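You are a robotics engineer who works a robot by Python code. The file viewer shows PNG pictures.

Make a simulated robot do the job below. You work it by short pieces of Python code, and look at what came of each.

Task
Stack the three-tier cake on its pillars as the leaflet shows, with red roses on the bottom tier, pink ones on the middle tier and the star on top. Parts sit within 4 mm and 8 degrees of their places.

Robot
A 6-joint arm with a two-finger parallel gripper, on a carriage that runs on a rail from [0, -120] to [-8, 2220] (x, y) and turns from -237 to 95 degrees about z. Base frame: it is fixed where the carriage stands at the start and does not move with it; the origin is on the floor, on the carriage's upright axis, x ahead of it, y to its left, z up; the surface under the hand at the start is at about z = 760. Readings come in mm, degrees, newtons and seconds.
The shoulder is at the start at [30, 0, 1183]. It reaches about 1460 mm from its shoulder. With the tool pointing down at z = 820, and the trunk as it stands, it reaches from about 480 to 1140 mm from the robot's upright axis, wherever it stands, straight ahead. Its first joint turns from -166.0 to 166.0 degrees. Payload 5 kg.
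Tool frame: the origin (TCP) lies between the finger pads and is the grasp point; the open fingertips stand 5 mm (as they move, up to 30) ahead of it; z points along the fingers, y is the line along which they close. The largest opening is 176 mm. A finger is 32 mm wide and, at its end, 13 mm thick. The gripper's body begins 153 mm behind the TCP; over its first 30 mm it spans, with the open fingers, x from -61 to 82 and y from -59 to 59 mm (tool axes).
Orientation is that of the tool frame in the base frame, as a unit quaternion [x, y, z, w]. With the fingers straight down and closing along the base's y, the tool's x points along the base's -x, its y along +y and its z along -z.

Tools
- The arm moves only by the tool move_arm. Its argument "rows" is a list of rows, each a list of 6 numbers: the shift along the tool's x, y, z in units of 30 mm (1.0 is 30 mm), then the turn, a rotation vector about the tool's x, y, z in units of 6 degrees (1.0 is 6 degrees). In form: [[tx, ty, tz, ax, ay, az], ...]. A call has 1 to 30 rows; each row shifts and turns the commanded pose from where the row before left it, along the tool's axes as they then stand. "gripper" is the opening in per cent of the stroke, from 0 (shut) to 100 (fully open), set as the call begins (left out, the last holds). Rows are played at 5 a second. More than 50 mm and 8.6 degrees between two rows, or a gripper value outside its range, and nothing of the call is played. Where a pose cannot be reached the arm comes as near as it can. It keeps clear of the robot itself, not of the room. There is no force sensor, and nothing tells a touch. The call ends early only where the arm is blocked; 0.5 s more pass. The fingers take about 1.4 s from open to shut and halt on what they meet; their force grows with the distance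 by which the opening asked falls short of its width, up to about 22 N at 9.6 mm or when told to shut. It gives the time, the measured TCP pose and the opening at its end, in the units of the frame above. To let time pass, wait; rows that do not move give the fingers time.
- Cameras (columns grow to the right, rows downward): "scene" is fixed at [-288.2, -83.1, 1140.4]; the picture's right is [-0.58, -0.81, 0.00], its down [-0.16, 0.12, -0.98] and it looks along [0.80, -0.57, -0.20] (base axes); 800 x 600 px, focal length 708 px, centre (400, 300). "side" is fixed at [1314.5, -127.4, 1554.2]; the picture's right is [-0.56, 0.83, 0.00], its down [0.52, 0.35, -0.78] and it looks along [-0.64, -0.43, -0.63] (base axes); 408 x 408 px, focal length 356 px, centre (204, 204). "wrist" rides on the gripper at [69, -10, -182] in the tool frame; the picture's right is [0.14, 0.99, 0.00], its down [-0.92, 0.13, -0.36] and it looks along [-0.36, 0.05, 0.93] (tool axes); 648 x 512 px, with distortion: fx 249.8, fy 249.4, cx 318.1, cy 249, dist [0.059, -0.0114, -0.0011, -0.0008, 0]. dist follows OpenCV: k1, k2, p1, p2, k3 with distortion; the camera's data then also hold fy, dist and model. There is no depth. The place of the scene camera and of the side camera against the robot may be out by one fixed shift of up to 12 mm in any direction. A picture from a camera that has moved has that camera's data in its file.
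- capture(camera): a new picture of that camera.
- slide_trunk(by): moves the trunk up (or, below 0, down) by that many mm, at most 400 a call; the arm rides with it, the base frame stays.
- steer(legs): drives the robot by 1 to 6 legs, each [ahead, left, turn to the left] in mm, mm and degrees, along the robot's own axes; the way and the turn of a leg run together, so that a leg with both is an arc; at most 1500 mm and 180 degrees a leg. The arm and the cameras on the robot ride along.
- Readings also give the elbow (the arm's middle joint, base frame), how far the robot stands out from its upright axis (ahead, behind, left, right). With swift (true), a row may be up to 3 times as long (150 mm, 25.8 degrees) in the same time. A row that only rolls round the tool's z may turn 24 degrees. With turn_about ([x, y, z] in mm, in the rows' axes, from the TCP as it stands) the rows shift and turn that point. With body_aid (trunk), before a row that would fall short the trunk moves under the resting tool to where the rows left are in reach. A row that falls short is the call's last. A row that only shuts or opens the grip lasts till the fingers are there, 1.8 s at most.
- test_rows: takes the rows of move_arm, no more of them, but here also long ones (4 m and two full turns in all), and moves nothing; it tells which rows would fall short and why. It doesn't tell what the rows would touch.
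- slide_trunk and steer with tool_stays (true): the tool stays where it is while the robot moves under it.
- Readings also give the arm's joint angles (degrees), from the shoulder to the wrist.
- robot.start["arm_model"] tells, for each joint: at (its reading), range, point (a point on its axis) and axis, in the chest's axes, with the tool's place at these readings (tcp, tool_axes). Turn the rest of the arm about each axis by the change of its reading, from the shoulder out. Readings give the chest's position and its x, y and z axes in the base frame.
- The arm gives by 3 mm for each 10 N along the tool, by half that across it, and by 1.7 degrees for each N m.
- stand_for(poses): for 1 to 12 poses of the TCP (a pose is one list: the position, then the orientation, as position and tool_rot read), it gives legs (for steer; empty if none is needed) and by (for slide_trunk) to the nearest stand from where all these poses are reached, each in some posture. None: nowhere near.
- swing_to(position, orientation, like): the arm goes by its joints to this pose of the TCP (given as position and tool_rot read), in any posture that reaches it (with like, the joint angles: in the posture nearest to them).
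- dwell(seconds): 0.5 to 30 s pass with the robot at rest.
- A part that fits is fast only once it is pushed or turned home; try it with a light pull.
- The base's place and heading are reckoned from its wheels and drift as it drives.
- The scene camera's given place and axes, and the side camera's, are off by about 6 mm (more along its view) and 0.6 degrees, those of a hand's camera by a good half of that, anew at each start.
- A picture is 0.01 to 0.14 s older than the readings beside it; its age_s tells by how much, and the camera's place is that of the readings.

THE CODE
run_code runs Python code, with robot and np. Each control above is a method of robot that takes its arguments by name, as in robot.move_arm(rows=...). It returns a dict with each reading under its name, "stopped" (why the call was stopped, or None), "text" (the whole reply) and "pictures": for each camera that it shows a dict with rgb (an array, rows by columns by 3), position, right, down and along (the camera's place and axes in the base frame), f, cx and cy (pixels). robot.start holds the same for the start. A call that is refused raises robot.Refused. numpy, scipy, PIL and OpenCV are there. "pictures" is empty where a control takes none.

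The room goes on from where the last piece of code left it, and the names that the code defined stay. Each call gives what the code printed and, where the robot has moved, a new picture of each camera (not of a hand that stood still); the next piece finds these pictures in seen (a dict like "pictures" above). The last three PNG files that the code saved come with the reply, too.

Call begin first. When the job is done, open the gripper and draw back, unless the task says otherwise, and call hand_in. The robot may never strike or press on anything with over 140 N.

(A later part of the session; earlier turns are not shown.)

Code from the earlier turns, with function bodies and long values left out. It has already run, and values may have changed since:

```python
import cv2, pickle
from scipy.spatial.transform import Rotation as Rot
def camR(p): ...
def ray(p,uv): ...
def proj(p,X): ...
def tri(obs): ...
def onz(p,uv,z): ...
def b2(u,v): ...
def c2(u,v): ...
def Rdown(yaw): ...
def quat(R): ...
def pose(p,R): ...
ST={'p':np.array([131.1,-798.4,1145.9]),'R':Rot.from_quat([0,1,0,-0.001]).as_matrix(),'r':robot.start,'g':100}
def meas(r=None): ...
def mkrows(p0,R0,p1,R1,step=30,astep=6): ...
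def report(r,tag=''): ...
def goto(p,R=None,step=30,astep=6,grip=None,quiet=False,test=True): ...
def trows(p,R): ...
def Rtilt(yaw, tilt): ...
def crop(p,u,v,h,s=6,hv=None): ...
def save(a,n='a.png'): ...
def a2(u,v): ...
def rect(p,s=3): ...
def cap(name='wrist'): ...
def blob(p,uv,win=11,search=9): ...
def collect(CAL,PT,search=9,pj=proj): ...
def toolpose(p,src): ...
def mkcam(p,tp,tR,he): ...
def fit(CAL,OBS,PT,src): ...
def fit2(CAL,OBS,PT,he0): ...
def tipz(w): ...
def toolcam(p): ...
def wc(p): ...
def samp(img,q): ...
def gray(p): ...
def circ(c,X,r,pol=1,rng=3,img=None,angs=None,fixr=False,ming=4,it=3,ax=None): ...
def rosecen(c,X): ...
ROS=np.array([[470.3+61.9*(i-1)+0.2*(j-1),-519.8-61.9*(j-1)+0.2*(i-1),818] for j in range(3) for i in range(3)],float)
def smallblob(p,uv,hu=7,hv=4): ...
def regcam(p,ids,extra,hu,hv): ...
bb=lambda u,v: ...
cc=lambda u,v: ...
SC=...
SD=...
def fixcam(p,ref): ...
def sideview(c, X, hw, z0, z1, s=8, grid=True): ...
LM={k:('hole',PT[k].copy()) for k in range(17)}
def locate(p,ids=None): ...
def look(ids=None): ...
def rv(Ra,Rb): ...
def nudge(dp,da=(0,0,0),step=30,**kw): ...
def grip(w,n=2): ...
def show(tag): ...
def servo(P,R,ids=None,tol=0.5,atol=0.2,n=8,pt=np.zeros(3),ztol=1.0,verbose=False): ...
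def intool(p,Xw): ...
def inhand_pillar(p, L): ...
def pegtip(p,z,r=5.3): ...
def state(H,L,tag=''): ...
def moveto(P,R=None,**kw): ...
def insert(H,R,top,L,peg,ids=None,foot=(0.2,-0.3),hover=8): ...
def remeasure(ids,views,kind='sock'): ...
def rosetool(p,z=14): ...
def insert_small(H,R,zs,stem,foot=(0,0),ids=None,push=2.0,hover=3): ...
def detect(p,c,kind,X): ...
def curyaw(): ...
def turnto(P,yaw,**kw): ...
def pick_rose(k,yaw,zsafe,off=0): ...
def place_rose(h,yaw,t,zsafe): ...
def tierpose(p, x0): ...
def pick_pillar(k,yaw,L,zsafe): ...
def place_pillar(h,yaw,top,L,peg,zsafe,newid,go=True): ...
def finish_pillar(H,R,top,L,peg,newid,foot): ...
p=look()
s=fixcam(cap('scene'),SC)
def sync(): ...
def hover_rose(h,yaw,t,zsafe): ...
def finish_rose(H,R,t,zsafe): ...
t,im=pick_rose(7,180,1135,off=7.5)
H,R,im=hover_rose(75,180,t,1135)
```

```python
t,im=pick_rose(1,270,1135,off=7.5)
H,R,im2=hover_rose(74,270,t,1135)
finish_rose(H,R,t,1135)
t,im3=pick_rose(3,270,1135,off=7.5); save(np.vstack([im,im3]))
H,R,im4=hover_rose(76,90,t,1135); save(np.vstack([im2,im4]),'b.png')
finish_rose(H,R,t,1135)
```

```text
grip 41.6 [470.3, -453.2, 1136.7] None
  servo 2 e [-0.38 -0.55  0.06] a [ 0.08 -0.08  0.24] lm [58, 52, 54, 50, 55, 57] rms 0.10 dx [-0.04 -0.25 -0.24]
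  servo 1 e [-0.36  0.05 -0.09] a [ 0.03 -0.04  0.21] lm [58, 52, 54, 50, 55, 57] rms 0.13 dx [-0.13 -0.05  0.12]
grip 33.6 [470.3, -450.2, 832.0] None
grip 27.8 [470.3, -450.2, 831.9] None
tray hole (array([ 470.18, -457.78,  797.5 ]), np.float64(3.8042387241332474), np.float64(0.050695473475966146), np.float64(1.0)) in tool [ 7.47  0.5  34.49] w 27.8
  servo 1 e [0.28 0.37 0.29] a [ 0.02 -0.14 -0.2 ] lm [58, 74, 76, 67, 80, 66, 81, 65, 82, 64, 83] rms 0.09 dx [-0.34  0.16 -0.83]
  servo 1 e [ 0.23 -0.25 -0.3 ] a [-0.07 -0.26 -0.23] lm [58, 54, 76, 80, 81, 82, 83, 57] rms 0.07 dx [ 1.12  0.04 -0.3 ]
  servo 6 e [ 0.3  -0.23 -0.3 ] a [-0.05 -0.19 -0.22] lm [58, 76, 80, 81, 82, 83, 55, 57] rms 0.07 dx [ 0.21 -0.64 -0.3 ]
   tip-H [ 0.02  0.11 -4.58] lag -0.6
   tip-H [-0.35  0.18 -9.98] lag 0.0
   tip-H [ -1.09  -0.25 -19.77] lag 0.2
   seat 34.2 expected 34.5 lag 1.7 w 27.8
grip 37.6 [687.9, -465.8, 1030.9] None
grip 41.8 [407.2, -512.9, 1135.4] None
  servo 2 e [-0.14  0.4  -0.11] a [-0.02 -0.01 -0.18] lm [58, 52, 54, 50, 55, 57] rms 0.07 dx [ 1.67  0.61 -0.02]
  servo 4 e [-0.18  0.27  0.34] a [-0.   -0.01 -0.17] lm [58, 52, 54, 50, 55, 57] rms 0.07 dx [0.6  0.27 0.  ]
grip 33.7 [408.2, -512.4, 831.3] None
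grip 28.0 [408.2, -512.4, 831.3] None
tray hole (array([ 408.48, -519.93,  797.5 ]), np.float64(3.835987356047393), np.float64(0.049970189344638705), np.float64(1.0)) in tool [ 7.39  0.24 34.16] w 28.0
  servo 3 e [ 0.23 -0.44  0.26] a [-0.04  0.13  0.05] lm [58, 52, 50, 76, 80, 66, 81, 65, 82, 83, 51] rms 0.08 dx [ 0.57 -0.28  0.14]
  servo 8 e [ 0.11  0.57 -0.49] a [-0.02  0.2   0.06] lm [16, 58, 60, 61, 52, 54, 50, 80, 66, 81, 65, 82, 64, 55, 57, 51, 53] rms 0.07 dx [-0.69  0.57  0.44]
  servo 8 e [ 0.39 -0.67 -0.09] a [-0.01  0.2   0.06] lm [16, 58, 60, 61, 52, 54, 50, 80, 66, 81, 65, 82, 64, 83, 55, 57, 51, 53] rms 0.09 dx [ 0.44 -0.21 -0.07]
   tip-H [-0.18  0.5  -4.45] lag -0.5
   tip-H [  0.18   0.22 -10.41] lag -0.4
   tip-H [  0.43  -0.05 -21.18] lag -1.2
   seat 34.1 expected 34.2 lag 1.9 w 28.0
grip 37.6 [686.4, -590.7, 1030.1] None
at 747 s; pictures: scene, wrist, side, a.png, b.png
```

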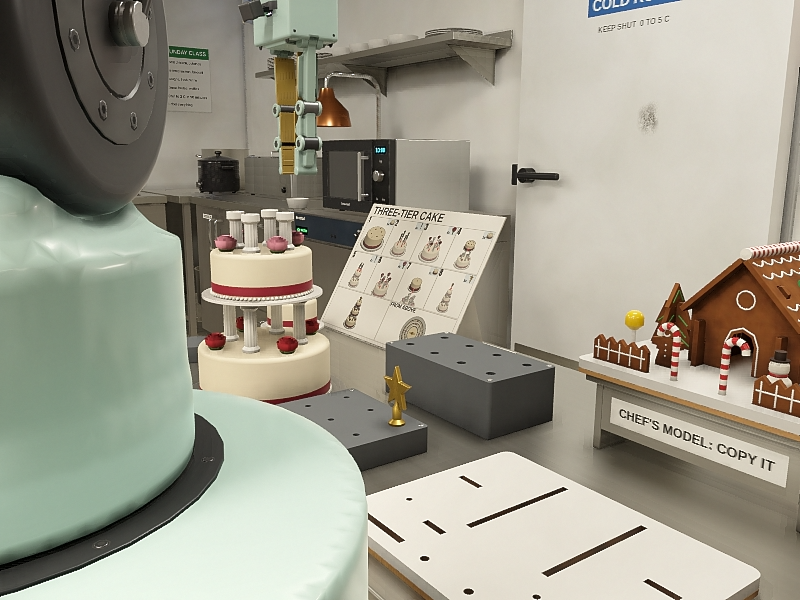

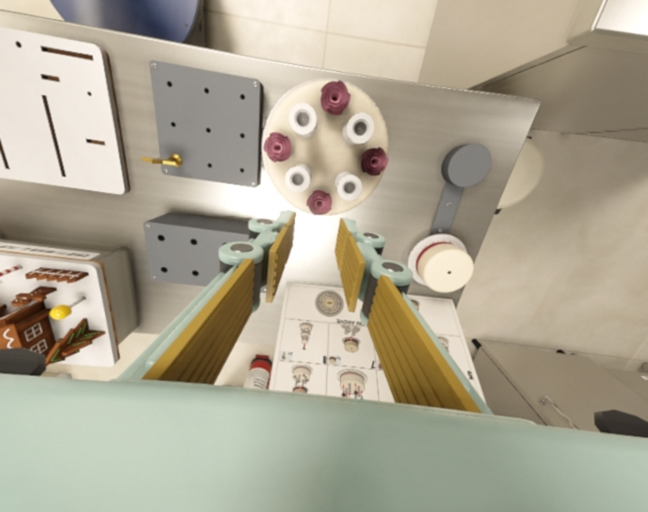

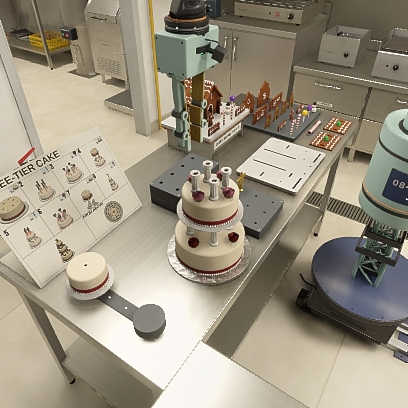

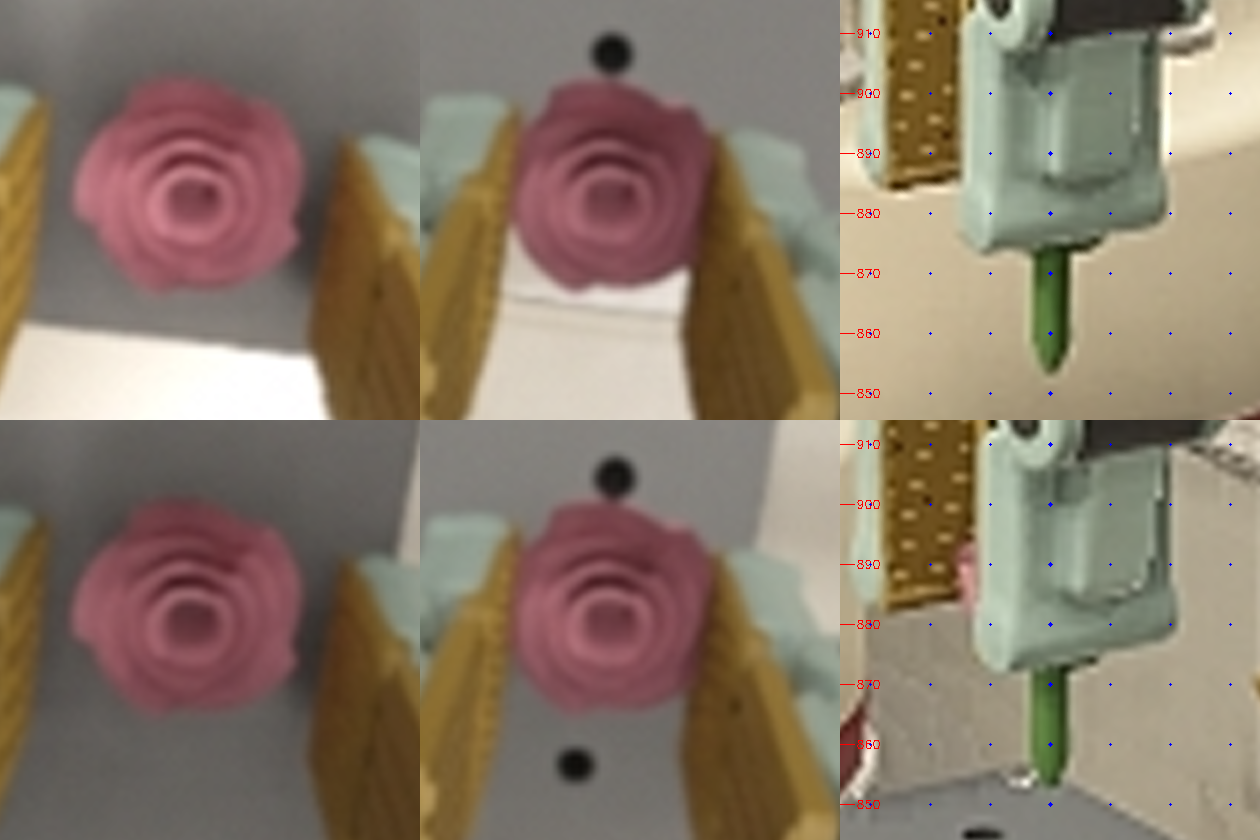

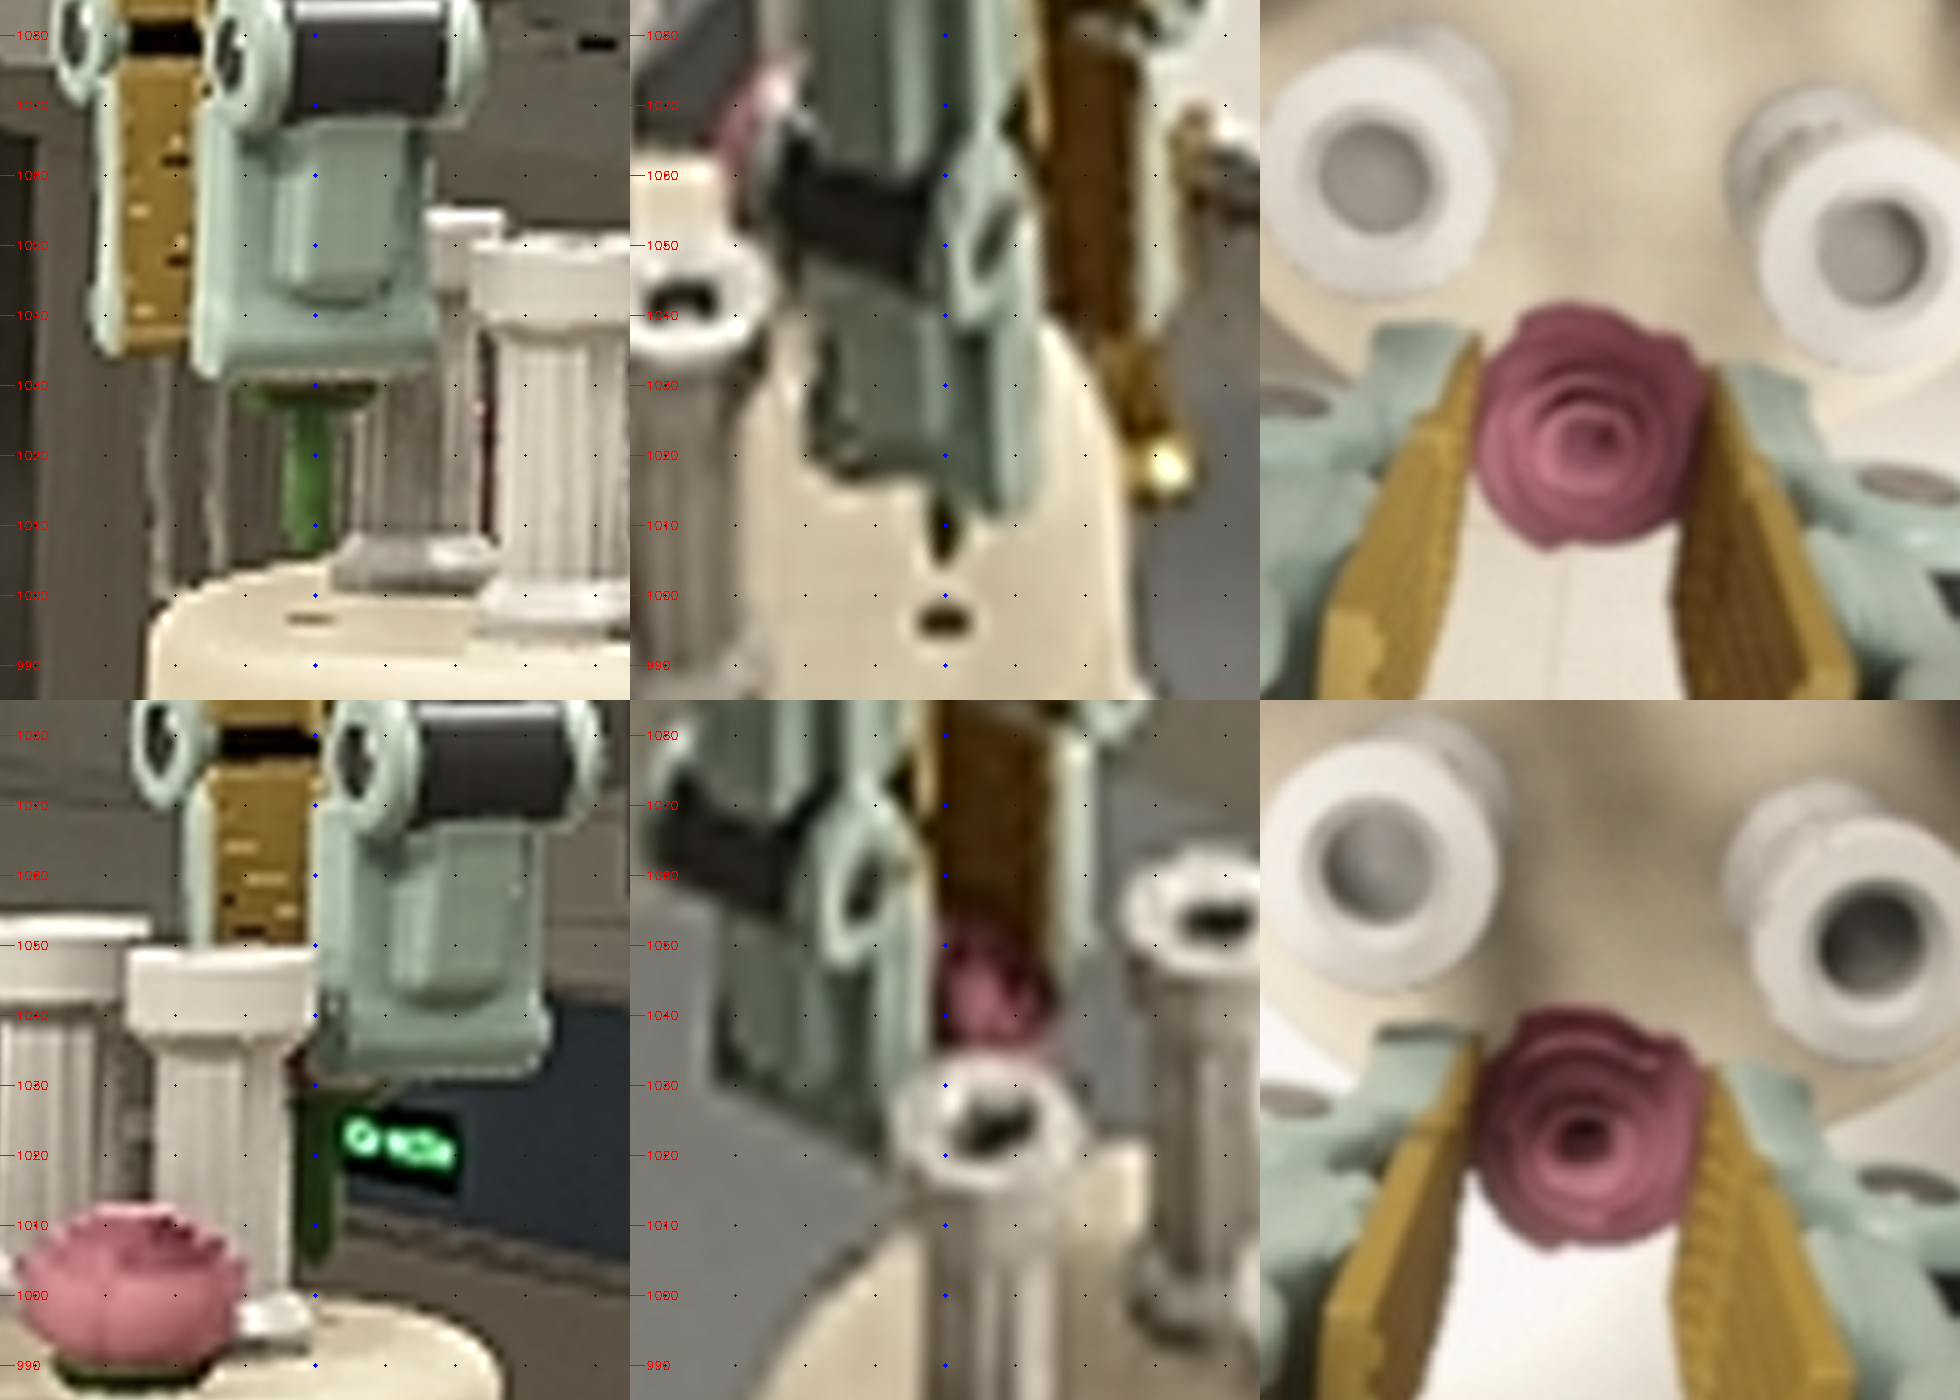

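```python
sync()
turnto([800,-640,1140],147,grip=132/1.76)
TC=LM[16][1].copy(); print(TC)
Rt=Rtilt(147,15)
rows=mkrows(ST['p'],ST['R'],[900,-690,1100],Rt,100,20)+mkrows(np.array([900,-690,1100.]),Rt,[TC[0],TC[1],960],Rt,100,20)+mkrows(np.array([TC[0],TC[1],960.]),Rt,[TC[0],TC[1],825],Rt,100,20)
tx=robot.test_rows(rows=rows)['text']; print(tx)
if 'every' in tx:
    moveto([900,-690,1100],Rt); moveto([TC[0],TC[1],960],step=20,quiet=False); p=look(); print(p['info'],ST['r']['elbow'])
```

```text
[ 974.18 -720.49  850.65]
every row is in reach
 t 753.0 pos [ 977.1 -717.3  960. ] err [2.92 3.19 0.  ] aerr [0.26 0.2  0.35] grip 131.6 j [33.1, 63.0, 0.0, 51.8, 0.3, 50.6, -0.5] chest z 1183.4 
lm [16] rms 0.01 dx [-0.47 -0.13 -0.12] [532.3, -428.1, 1437.5]
at 753 s; pictures: scene, wrist, side
```

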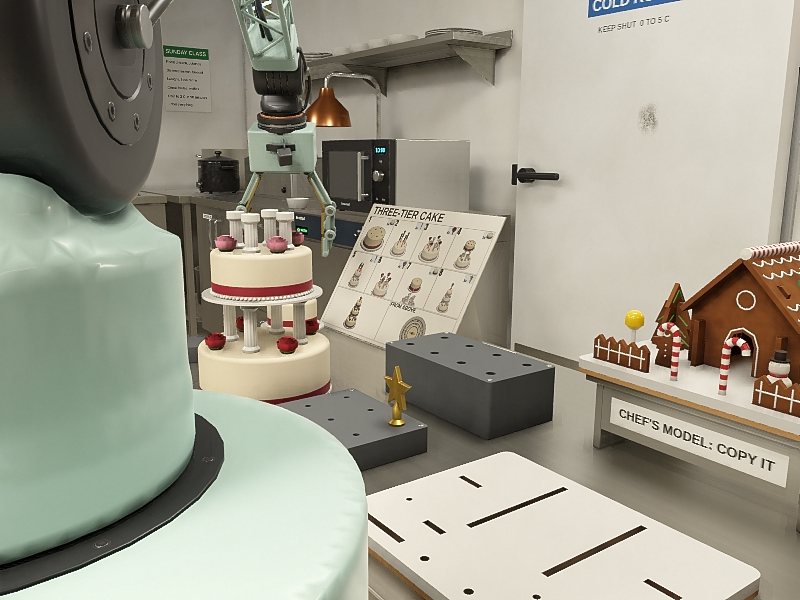

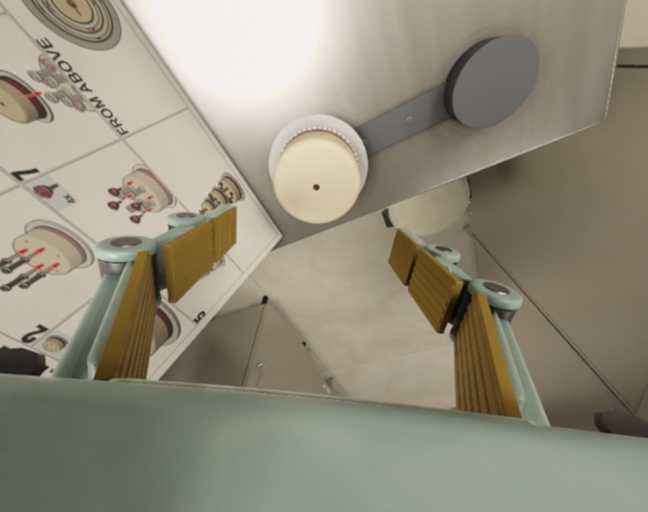

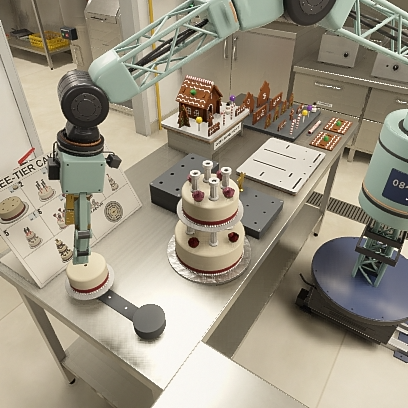

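```python
p=servo([TC[0],TC[1],900],Rt,tol=1,atol=0.3,n=4)
nudge([0,0,-67],step=10); p=servo([TC[0],TC[1],833],Rt,tol=0.5,atol=0.2,n=10)
print(ST['r']['joint angles'],ST['r']['elbow'])
d=fixcam(cap('side'),SD); save(np.hstack([crop(d,95,260,55,7,60),crop(p,320,230,105,4,105)]))
```

```text
servo 4 e [0.59 0.14 1.07] a [ 0.12  0.37 -0.35] lm [16] rms 0.00 dx [0.17 0.11 0.05]
  servo 1 e [0.05 0.03 0.47] a [ 0.14 -0.11 -0.05] lm [16] rms 0.01 dx [-0.93 -0.14 -0.43]
[33.2, 69.2, 0.0, 53.6, -0.2, 42.2, -0.1] [549.7, -443.5, 1371.9]
at 758 s; pictures: scene, wrist, side, a.png
```

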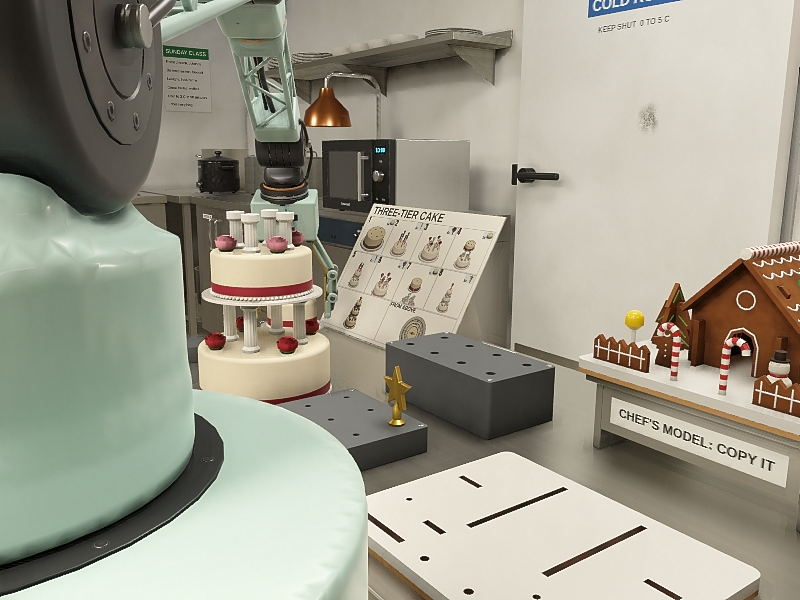

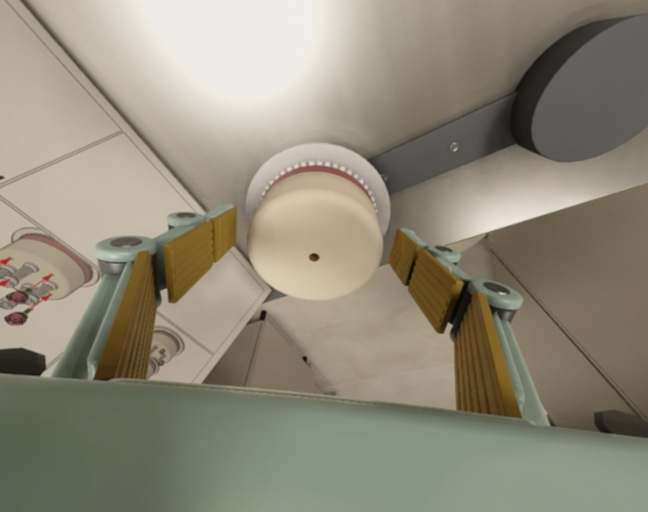

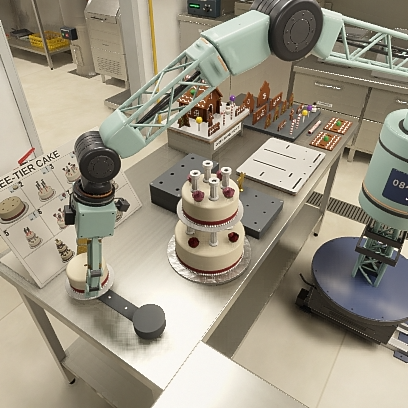

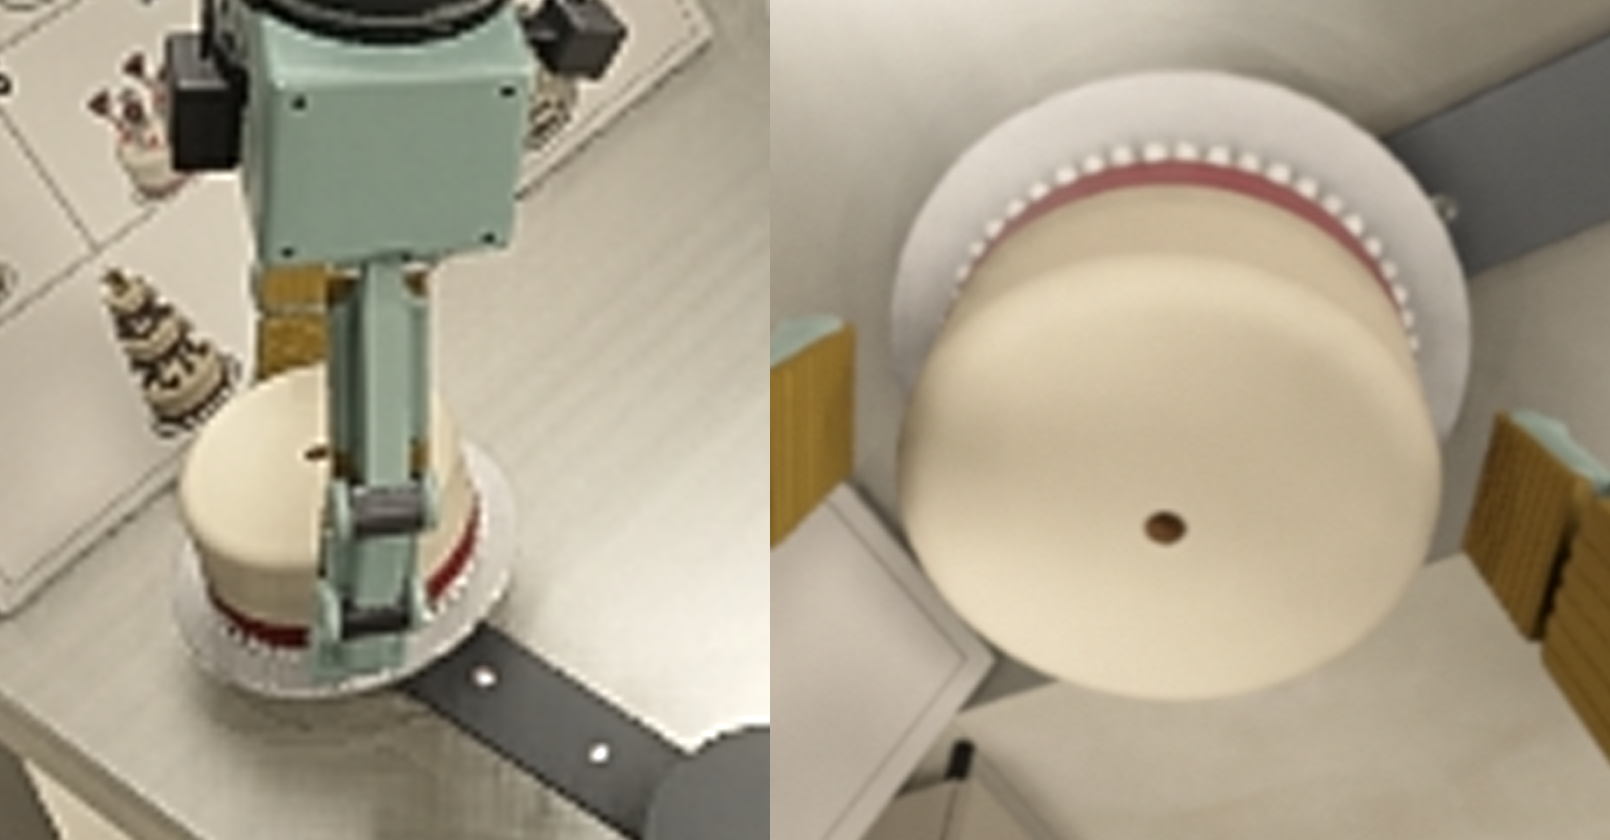

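```python
p0=p
ax=(Rt.T@[1,0,0],Rt.T@[0,1,0]); up=Rt.T@[0,0,1]
def toptier(p):
    c=toolcam(p); X=up*18; d=blob(p,proj(c,X),search=5)
    o,dd=ray(c,d[0]); h=o+dd*((X-o)@up)/(dd@up)
    rgb=p['rgb'].astype(float)
    f=circ(c,-up*21,50.5,-1,4,img=rgb[...,1],angs=np.arange(147-45,147+46,3),fixr=True,ax=ax,ming=3)
    return 'hole',Rt@h,'ribbon',None if f is None else Rt@f[0]
print(toptier(p))
grip(108); r=grip(88); pg=look(); print(pg['P'],rv(pg['Q'],Rt),toptier(pg)); del LM[16]
for dz in (4,6,15,30):
    r=nudge([0,0,dz],step=3 if dz<20 else 6); p=cap(); print(dz,toptier(p),'lag',toolpose(p,'avg')[0]-ST['p'],p['grip'])
```

```text
('hole', array([ 0.1 , -0.06, 18.  ]), 'ribbon', array([  1.58,  -0.74, -21.  ]))
grip 107.5 [975.2, -720.6, 833.2] None
grip 99.8 [973.8, -721.0, 832.5] None
[ 974.03 -720.42  833.22] [-0.18  0.15  0.11] ('hole', array([-0.28,  0.1 , 18.  ]), 'ribbon', array([  1.45,  -0.71, -21.  ]))
4 ('hole', array([-0.28,  0.1 , 18.  ]), 'ribbon', array([  1.47,  -0.72, -21.  ])) lag [ 2.86  2.42 -2.21] 99.8
6 ('hole', array([-0.31,  0.09, 18.  ]), 'ribbon', array([  1.44,  -0.72, -21.  ])) lag [ 2.56  2.43 -0.49] 99.8
15 ('hole', array([-0.29,  0.07, 18.  ]), 'ribbon', array([  1.43,  -0.74, -21.  ])) lag [4.13 3.44 1.35] 99.8
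30 ('hole', array([-0.31,  0.07, 18.  ]), 'ribbon', array([  1.43,  -0.74, -21.  ])) lag [3.11 2.79 2.02] 99.8
at 764 s; pictures: scene, wrist, side
```

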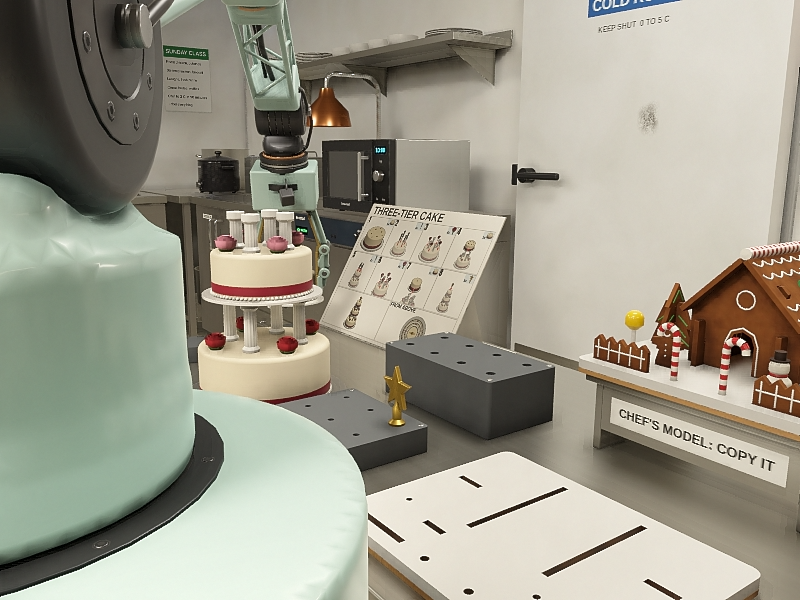

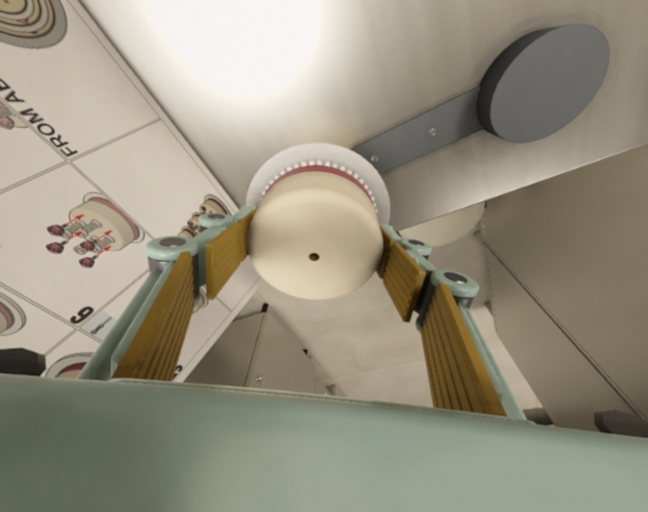

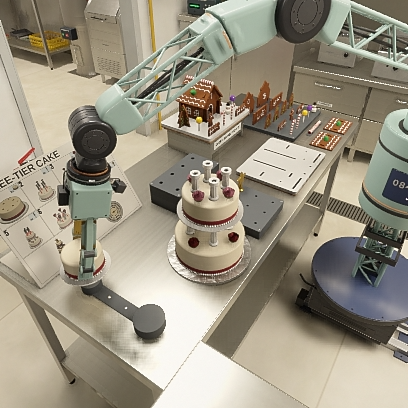

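```python
sync()
moveto([950,-705,1000],step=15); moveto([900,-670,1135],step=15); moveto([740,-563,1190],step=15)
p=look(); print(p['P'],rv(p['Q'],Rt),p['info'],toptier(p),ST['r']['joint angles'])
s=fixcam(cap('scene'),SC); im=sideview(s,p['P'],85,1130,1225,10)
# predicted peg places
d=p['P']-s['position']; d[2]=0; D=np.linalg.norm(d); d/=D; e=np.array([d[1],-d[0],0])
for a in (45,135,225,315):
    v=38.9*np.array([np.cos(np.radians(a)),np.sin(np.radians(a)),0]); u=(v@e)*D/(D+v@d); print(a,round(u,1))
    cv2.line(im,(int((u+85)*10),880),(int((u+85)*10),930),(255,0,0),1)
save(im)
```

```text
[ 737.96 -564.57 1189.03] [-0.2   0.03  0.08] lm [61, 62, 63, 67, 80, 66, 81, 83] rms 0.08 dx [ 0.53 -0.13 -0.02] ('hole', array([-0.32,  0.05, 18.  ]), 'ribbon', array([  1.43,  -0.66, -21.  ])) [33.1, 27.8, 0.0, 96.2, -0.2, 40.8, -0.1]
45 -36.1
135 -13.8
225 37.0
315 12.9
at 772 s; pictures: scene, wrist, side, a.png
```

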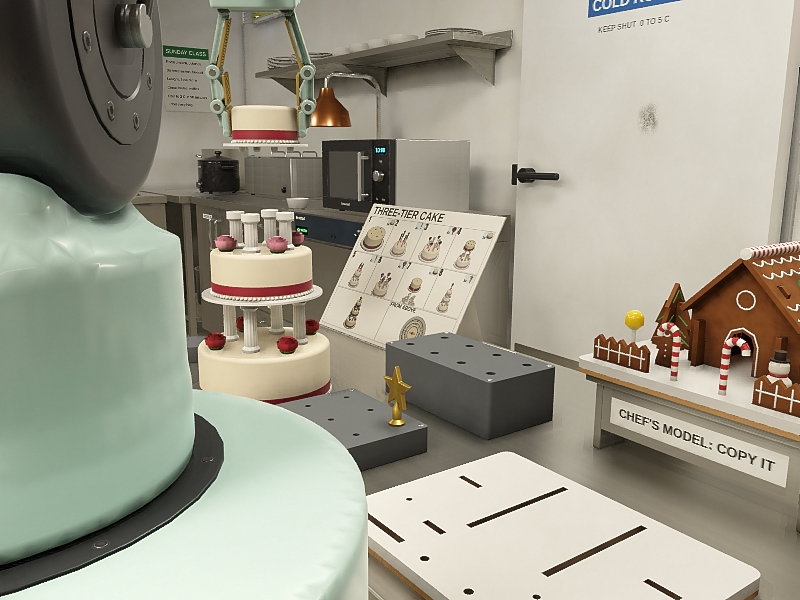

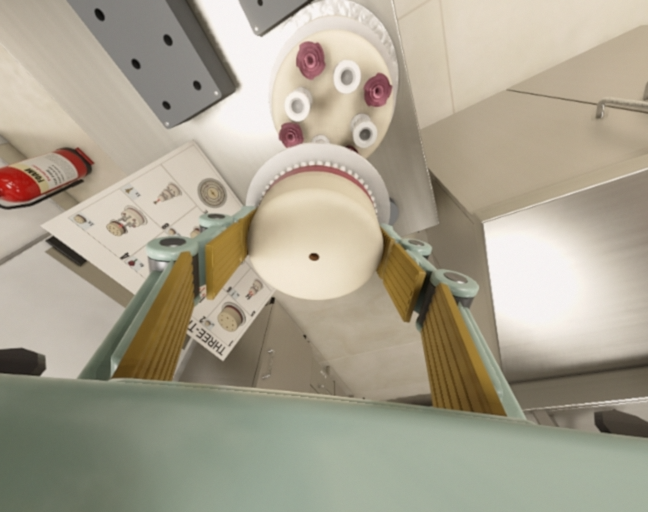

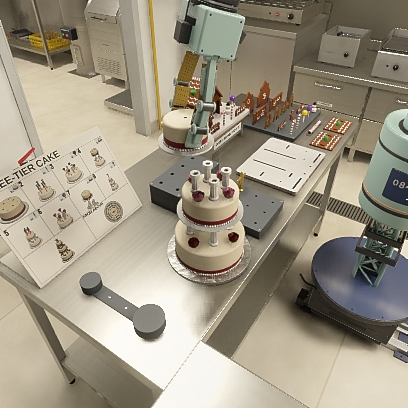

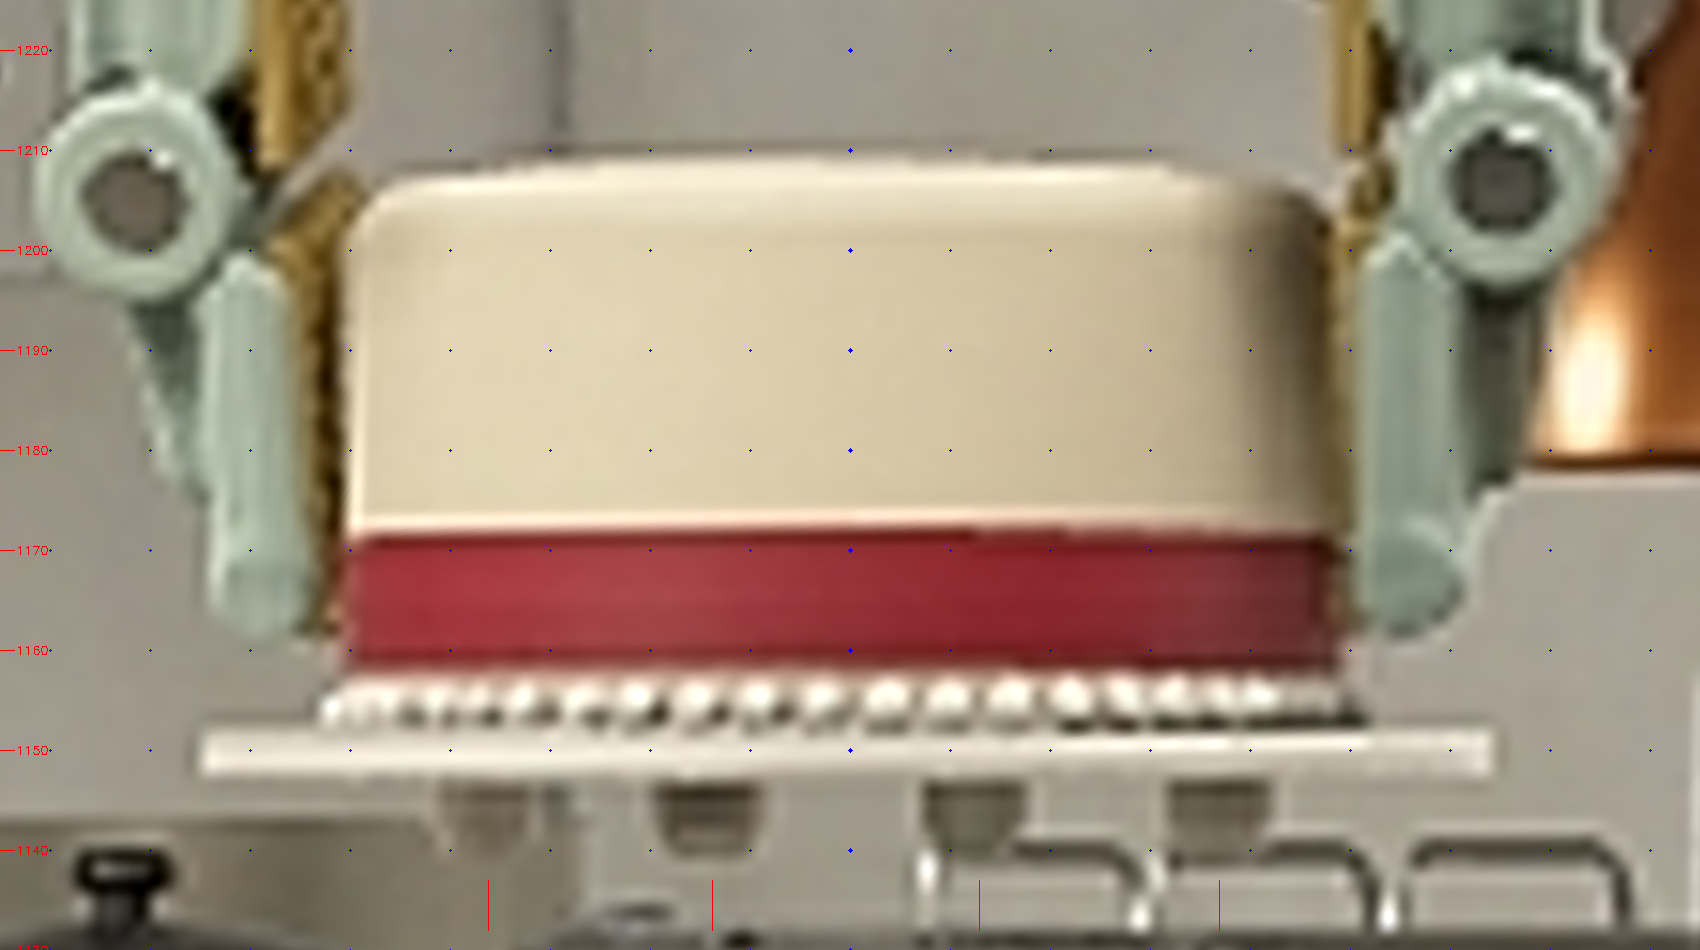

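```python
UC=np.array([687.57,-528.26,1052.1]); Ru=Rot.from_rotvec(np.radians([-0.1,0.1,-0.15])).as_matrix()@Rt
ptu=Rt.T@np.array([-0.2,0.05,-41.4])
sync(); moveto([UC[0],UC[1],1160],step=12); p=servo(UC+[0,0,65],Ru,pt=ptu,tol=0.7)
nudge([0,0,-40],step=8); p=servo(UC+[0,0,25],Ru,pt=ptu,tol=0.8)
nudge([0,0,-13],step=4); p=servo(UC+[0,0,12],Ru,pt=ptu,tol=0.45,atol=0.25)
s=fixcam(cap('scene'),SC); save(sideview(s,UC,85,1020,1110,10))
```

```text
servo 1 e [-0.25 -0.58 -0.56] a [ 0.07  0.03 -0.17] lm [58, 60, 61, 62, 63, 67, 66, 65, 55] rms 0.09 dx [0.47 0.02 0.36]
  servo 2 e [-0.33 -0.64  0.32] a [ 0.07 -0.08  0.34] lm [58, 61, 62, 63, 67, 66, 65, 55] rms 0.08 dx [-0.24 -0.02  0.3 ]
  servo 2 e [-0.08 -0.4  -0.44] a [-0.04 -0.05 -0.14] lm [58, 62, 63, 67, 66, 65, 55] rms 0.08 dx [-0.24  0.59 -0.45]
at 779 s; pictures: scene, wrist, side, a.png
```

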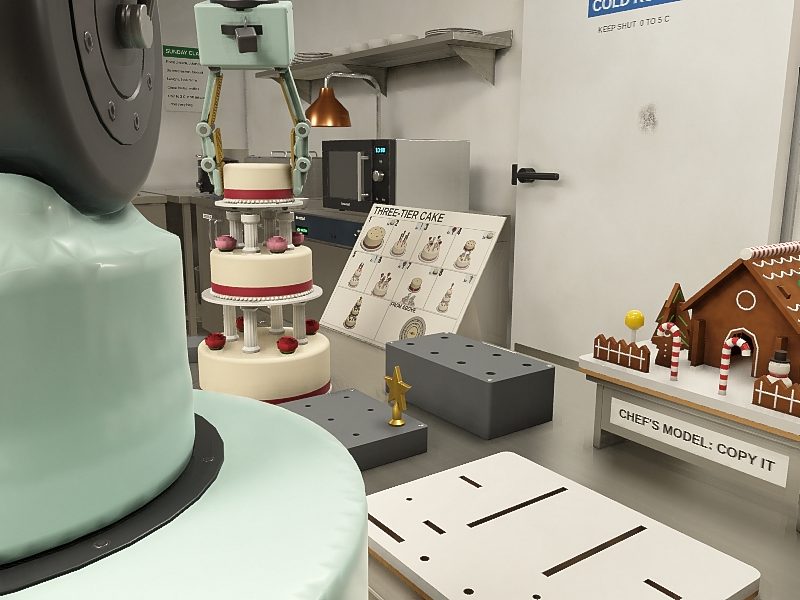

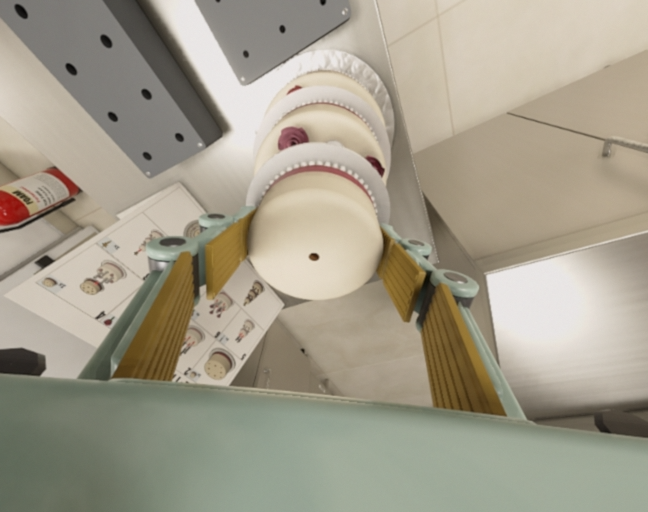

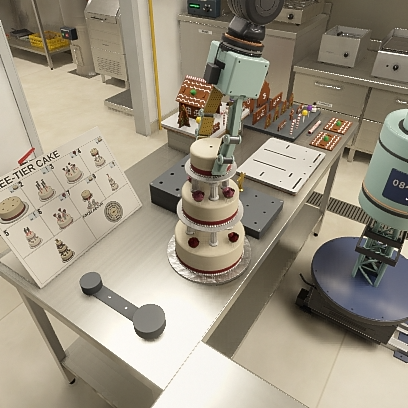

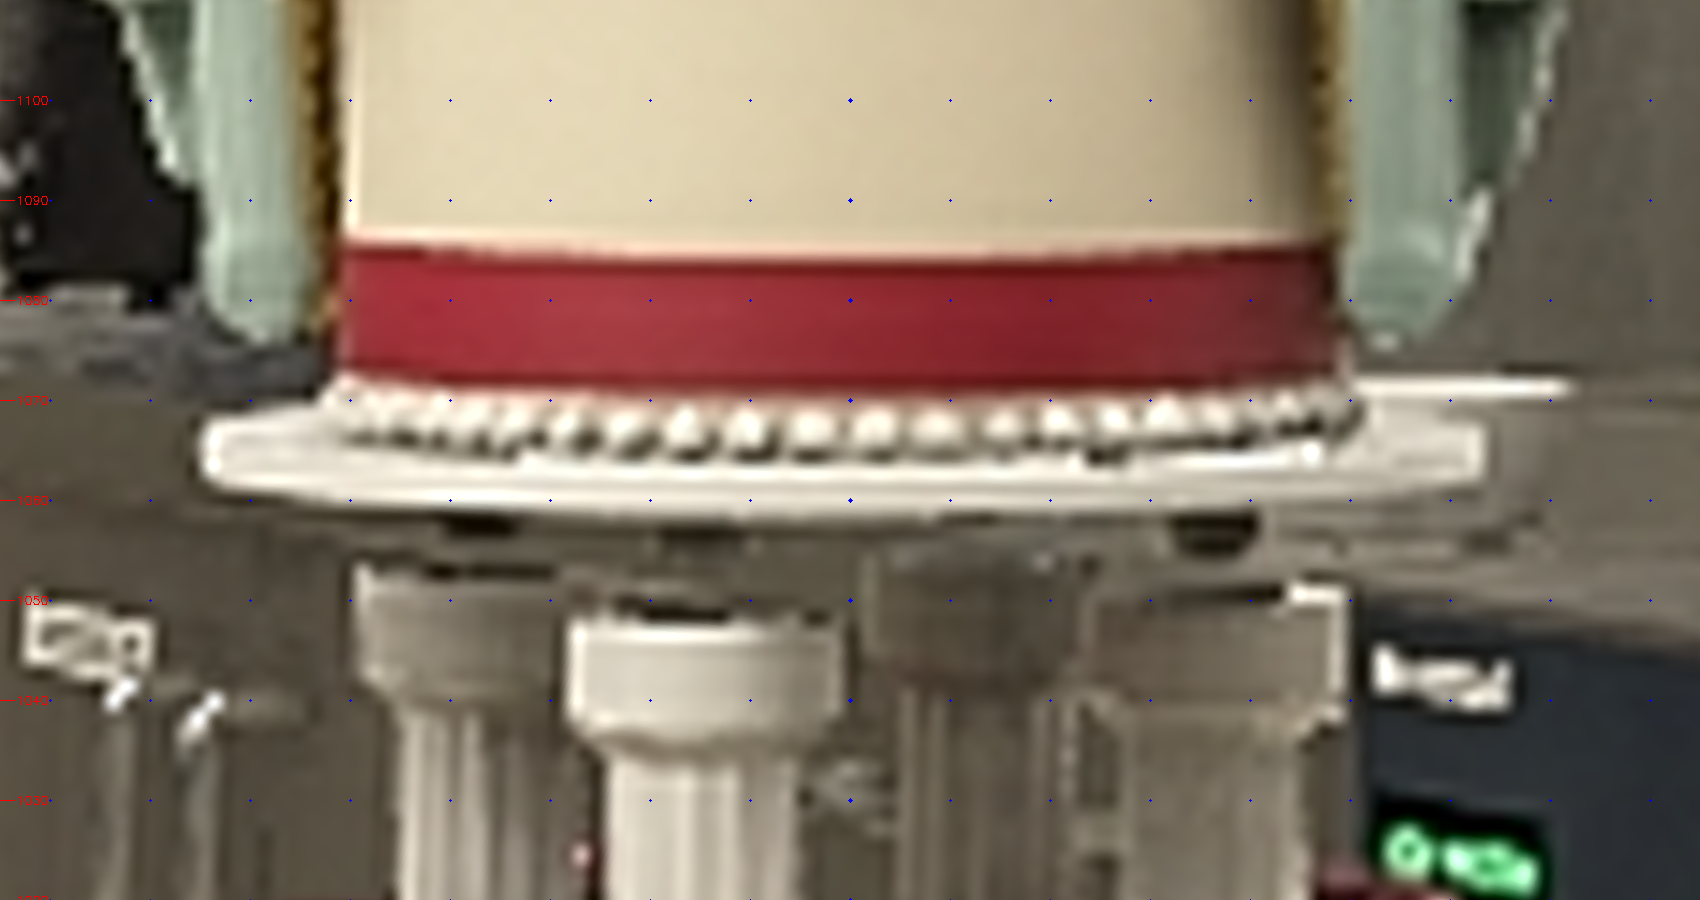

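```python
lag0=(p['P']-ST['p'])[2]
for dz in (3,3,3,2,2,2,2):
    e=p['P']+p['Q']@ptu-UC; c=np.clip(-e[:2]*0.4,-0.4,0.4)
    nudge([c[0],c[1],-dz],step=2); p=look(); lag=(p['P']-ST['p'])[2]-lag0
    print(p['P']+p['Q']@ptu-UC,'lag %.1f'%lag,rv(p['Q'],Ru),toptier(p))
    if lag>2.2: break
s=fixcam(cap('scene'),SC); save(sideview(s,UC,85,1020,1110,10))
```

```text
[ 0.05 -0.17  8.97] lag -0.5 [0.   0.08 0.15] ('hole', array([-0.3 ,  0.04, 18.  ]), 'ribbon', array([  1.42,  -0.66, -21.  ]))
[-1.41 -0.48  6.06] lag -0.4 [-0.   -0.04  0.2 ] ('hole', array([-0.29,  0.03, 18.  ]), 'ribbon', array([  1.43,  -0.67, -21.  ]))
[-0.11 -0.19  3.19] lag -0.2 [-0.04  0.07  0.13] ('hole', array([-0.29,  0.03, 18.  ]), 'ribbon', array([  1.43,  -0.66, -21.  ]))
[-0.62 -0.07  1.02] lag -0.4 [-0.06  0.02  0.13] ('hole', array([-0.3 ,  0.04, 18.  ]), 'ribbon', array([  1.42,  -0.66, -21.  ]))
[-0.48  0.09  0.89] lag 1.4 [-0.07  0.03  0.12] ('hole', array([-0.3 ,  0.03, 18.  ]), 'ribbon', array([  1.43,  -0.66, -21.  ]))
[0.08 0.51 0.71] lag 3.3 [-0.11  0.05  0.12] ('hole', array([-0.3 ,  0.04, 18.  ]), 'ribbon', array([  1.43,  -0.65, -21.  ]))
at 782 s; pictures: scene, wrist, side, a.png
```

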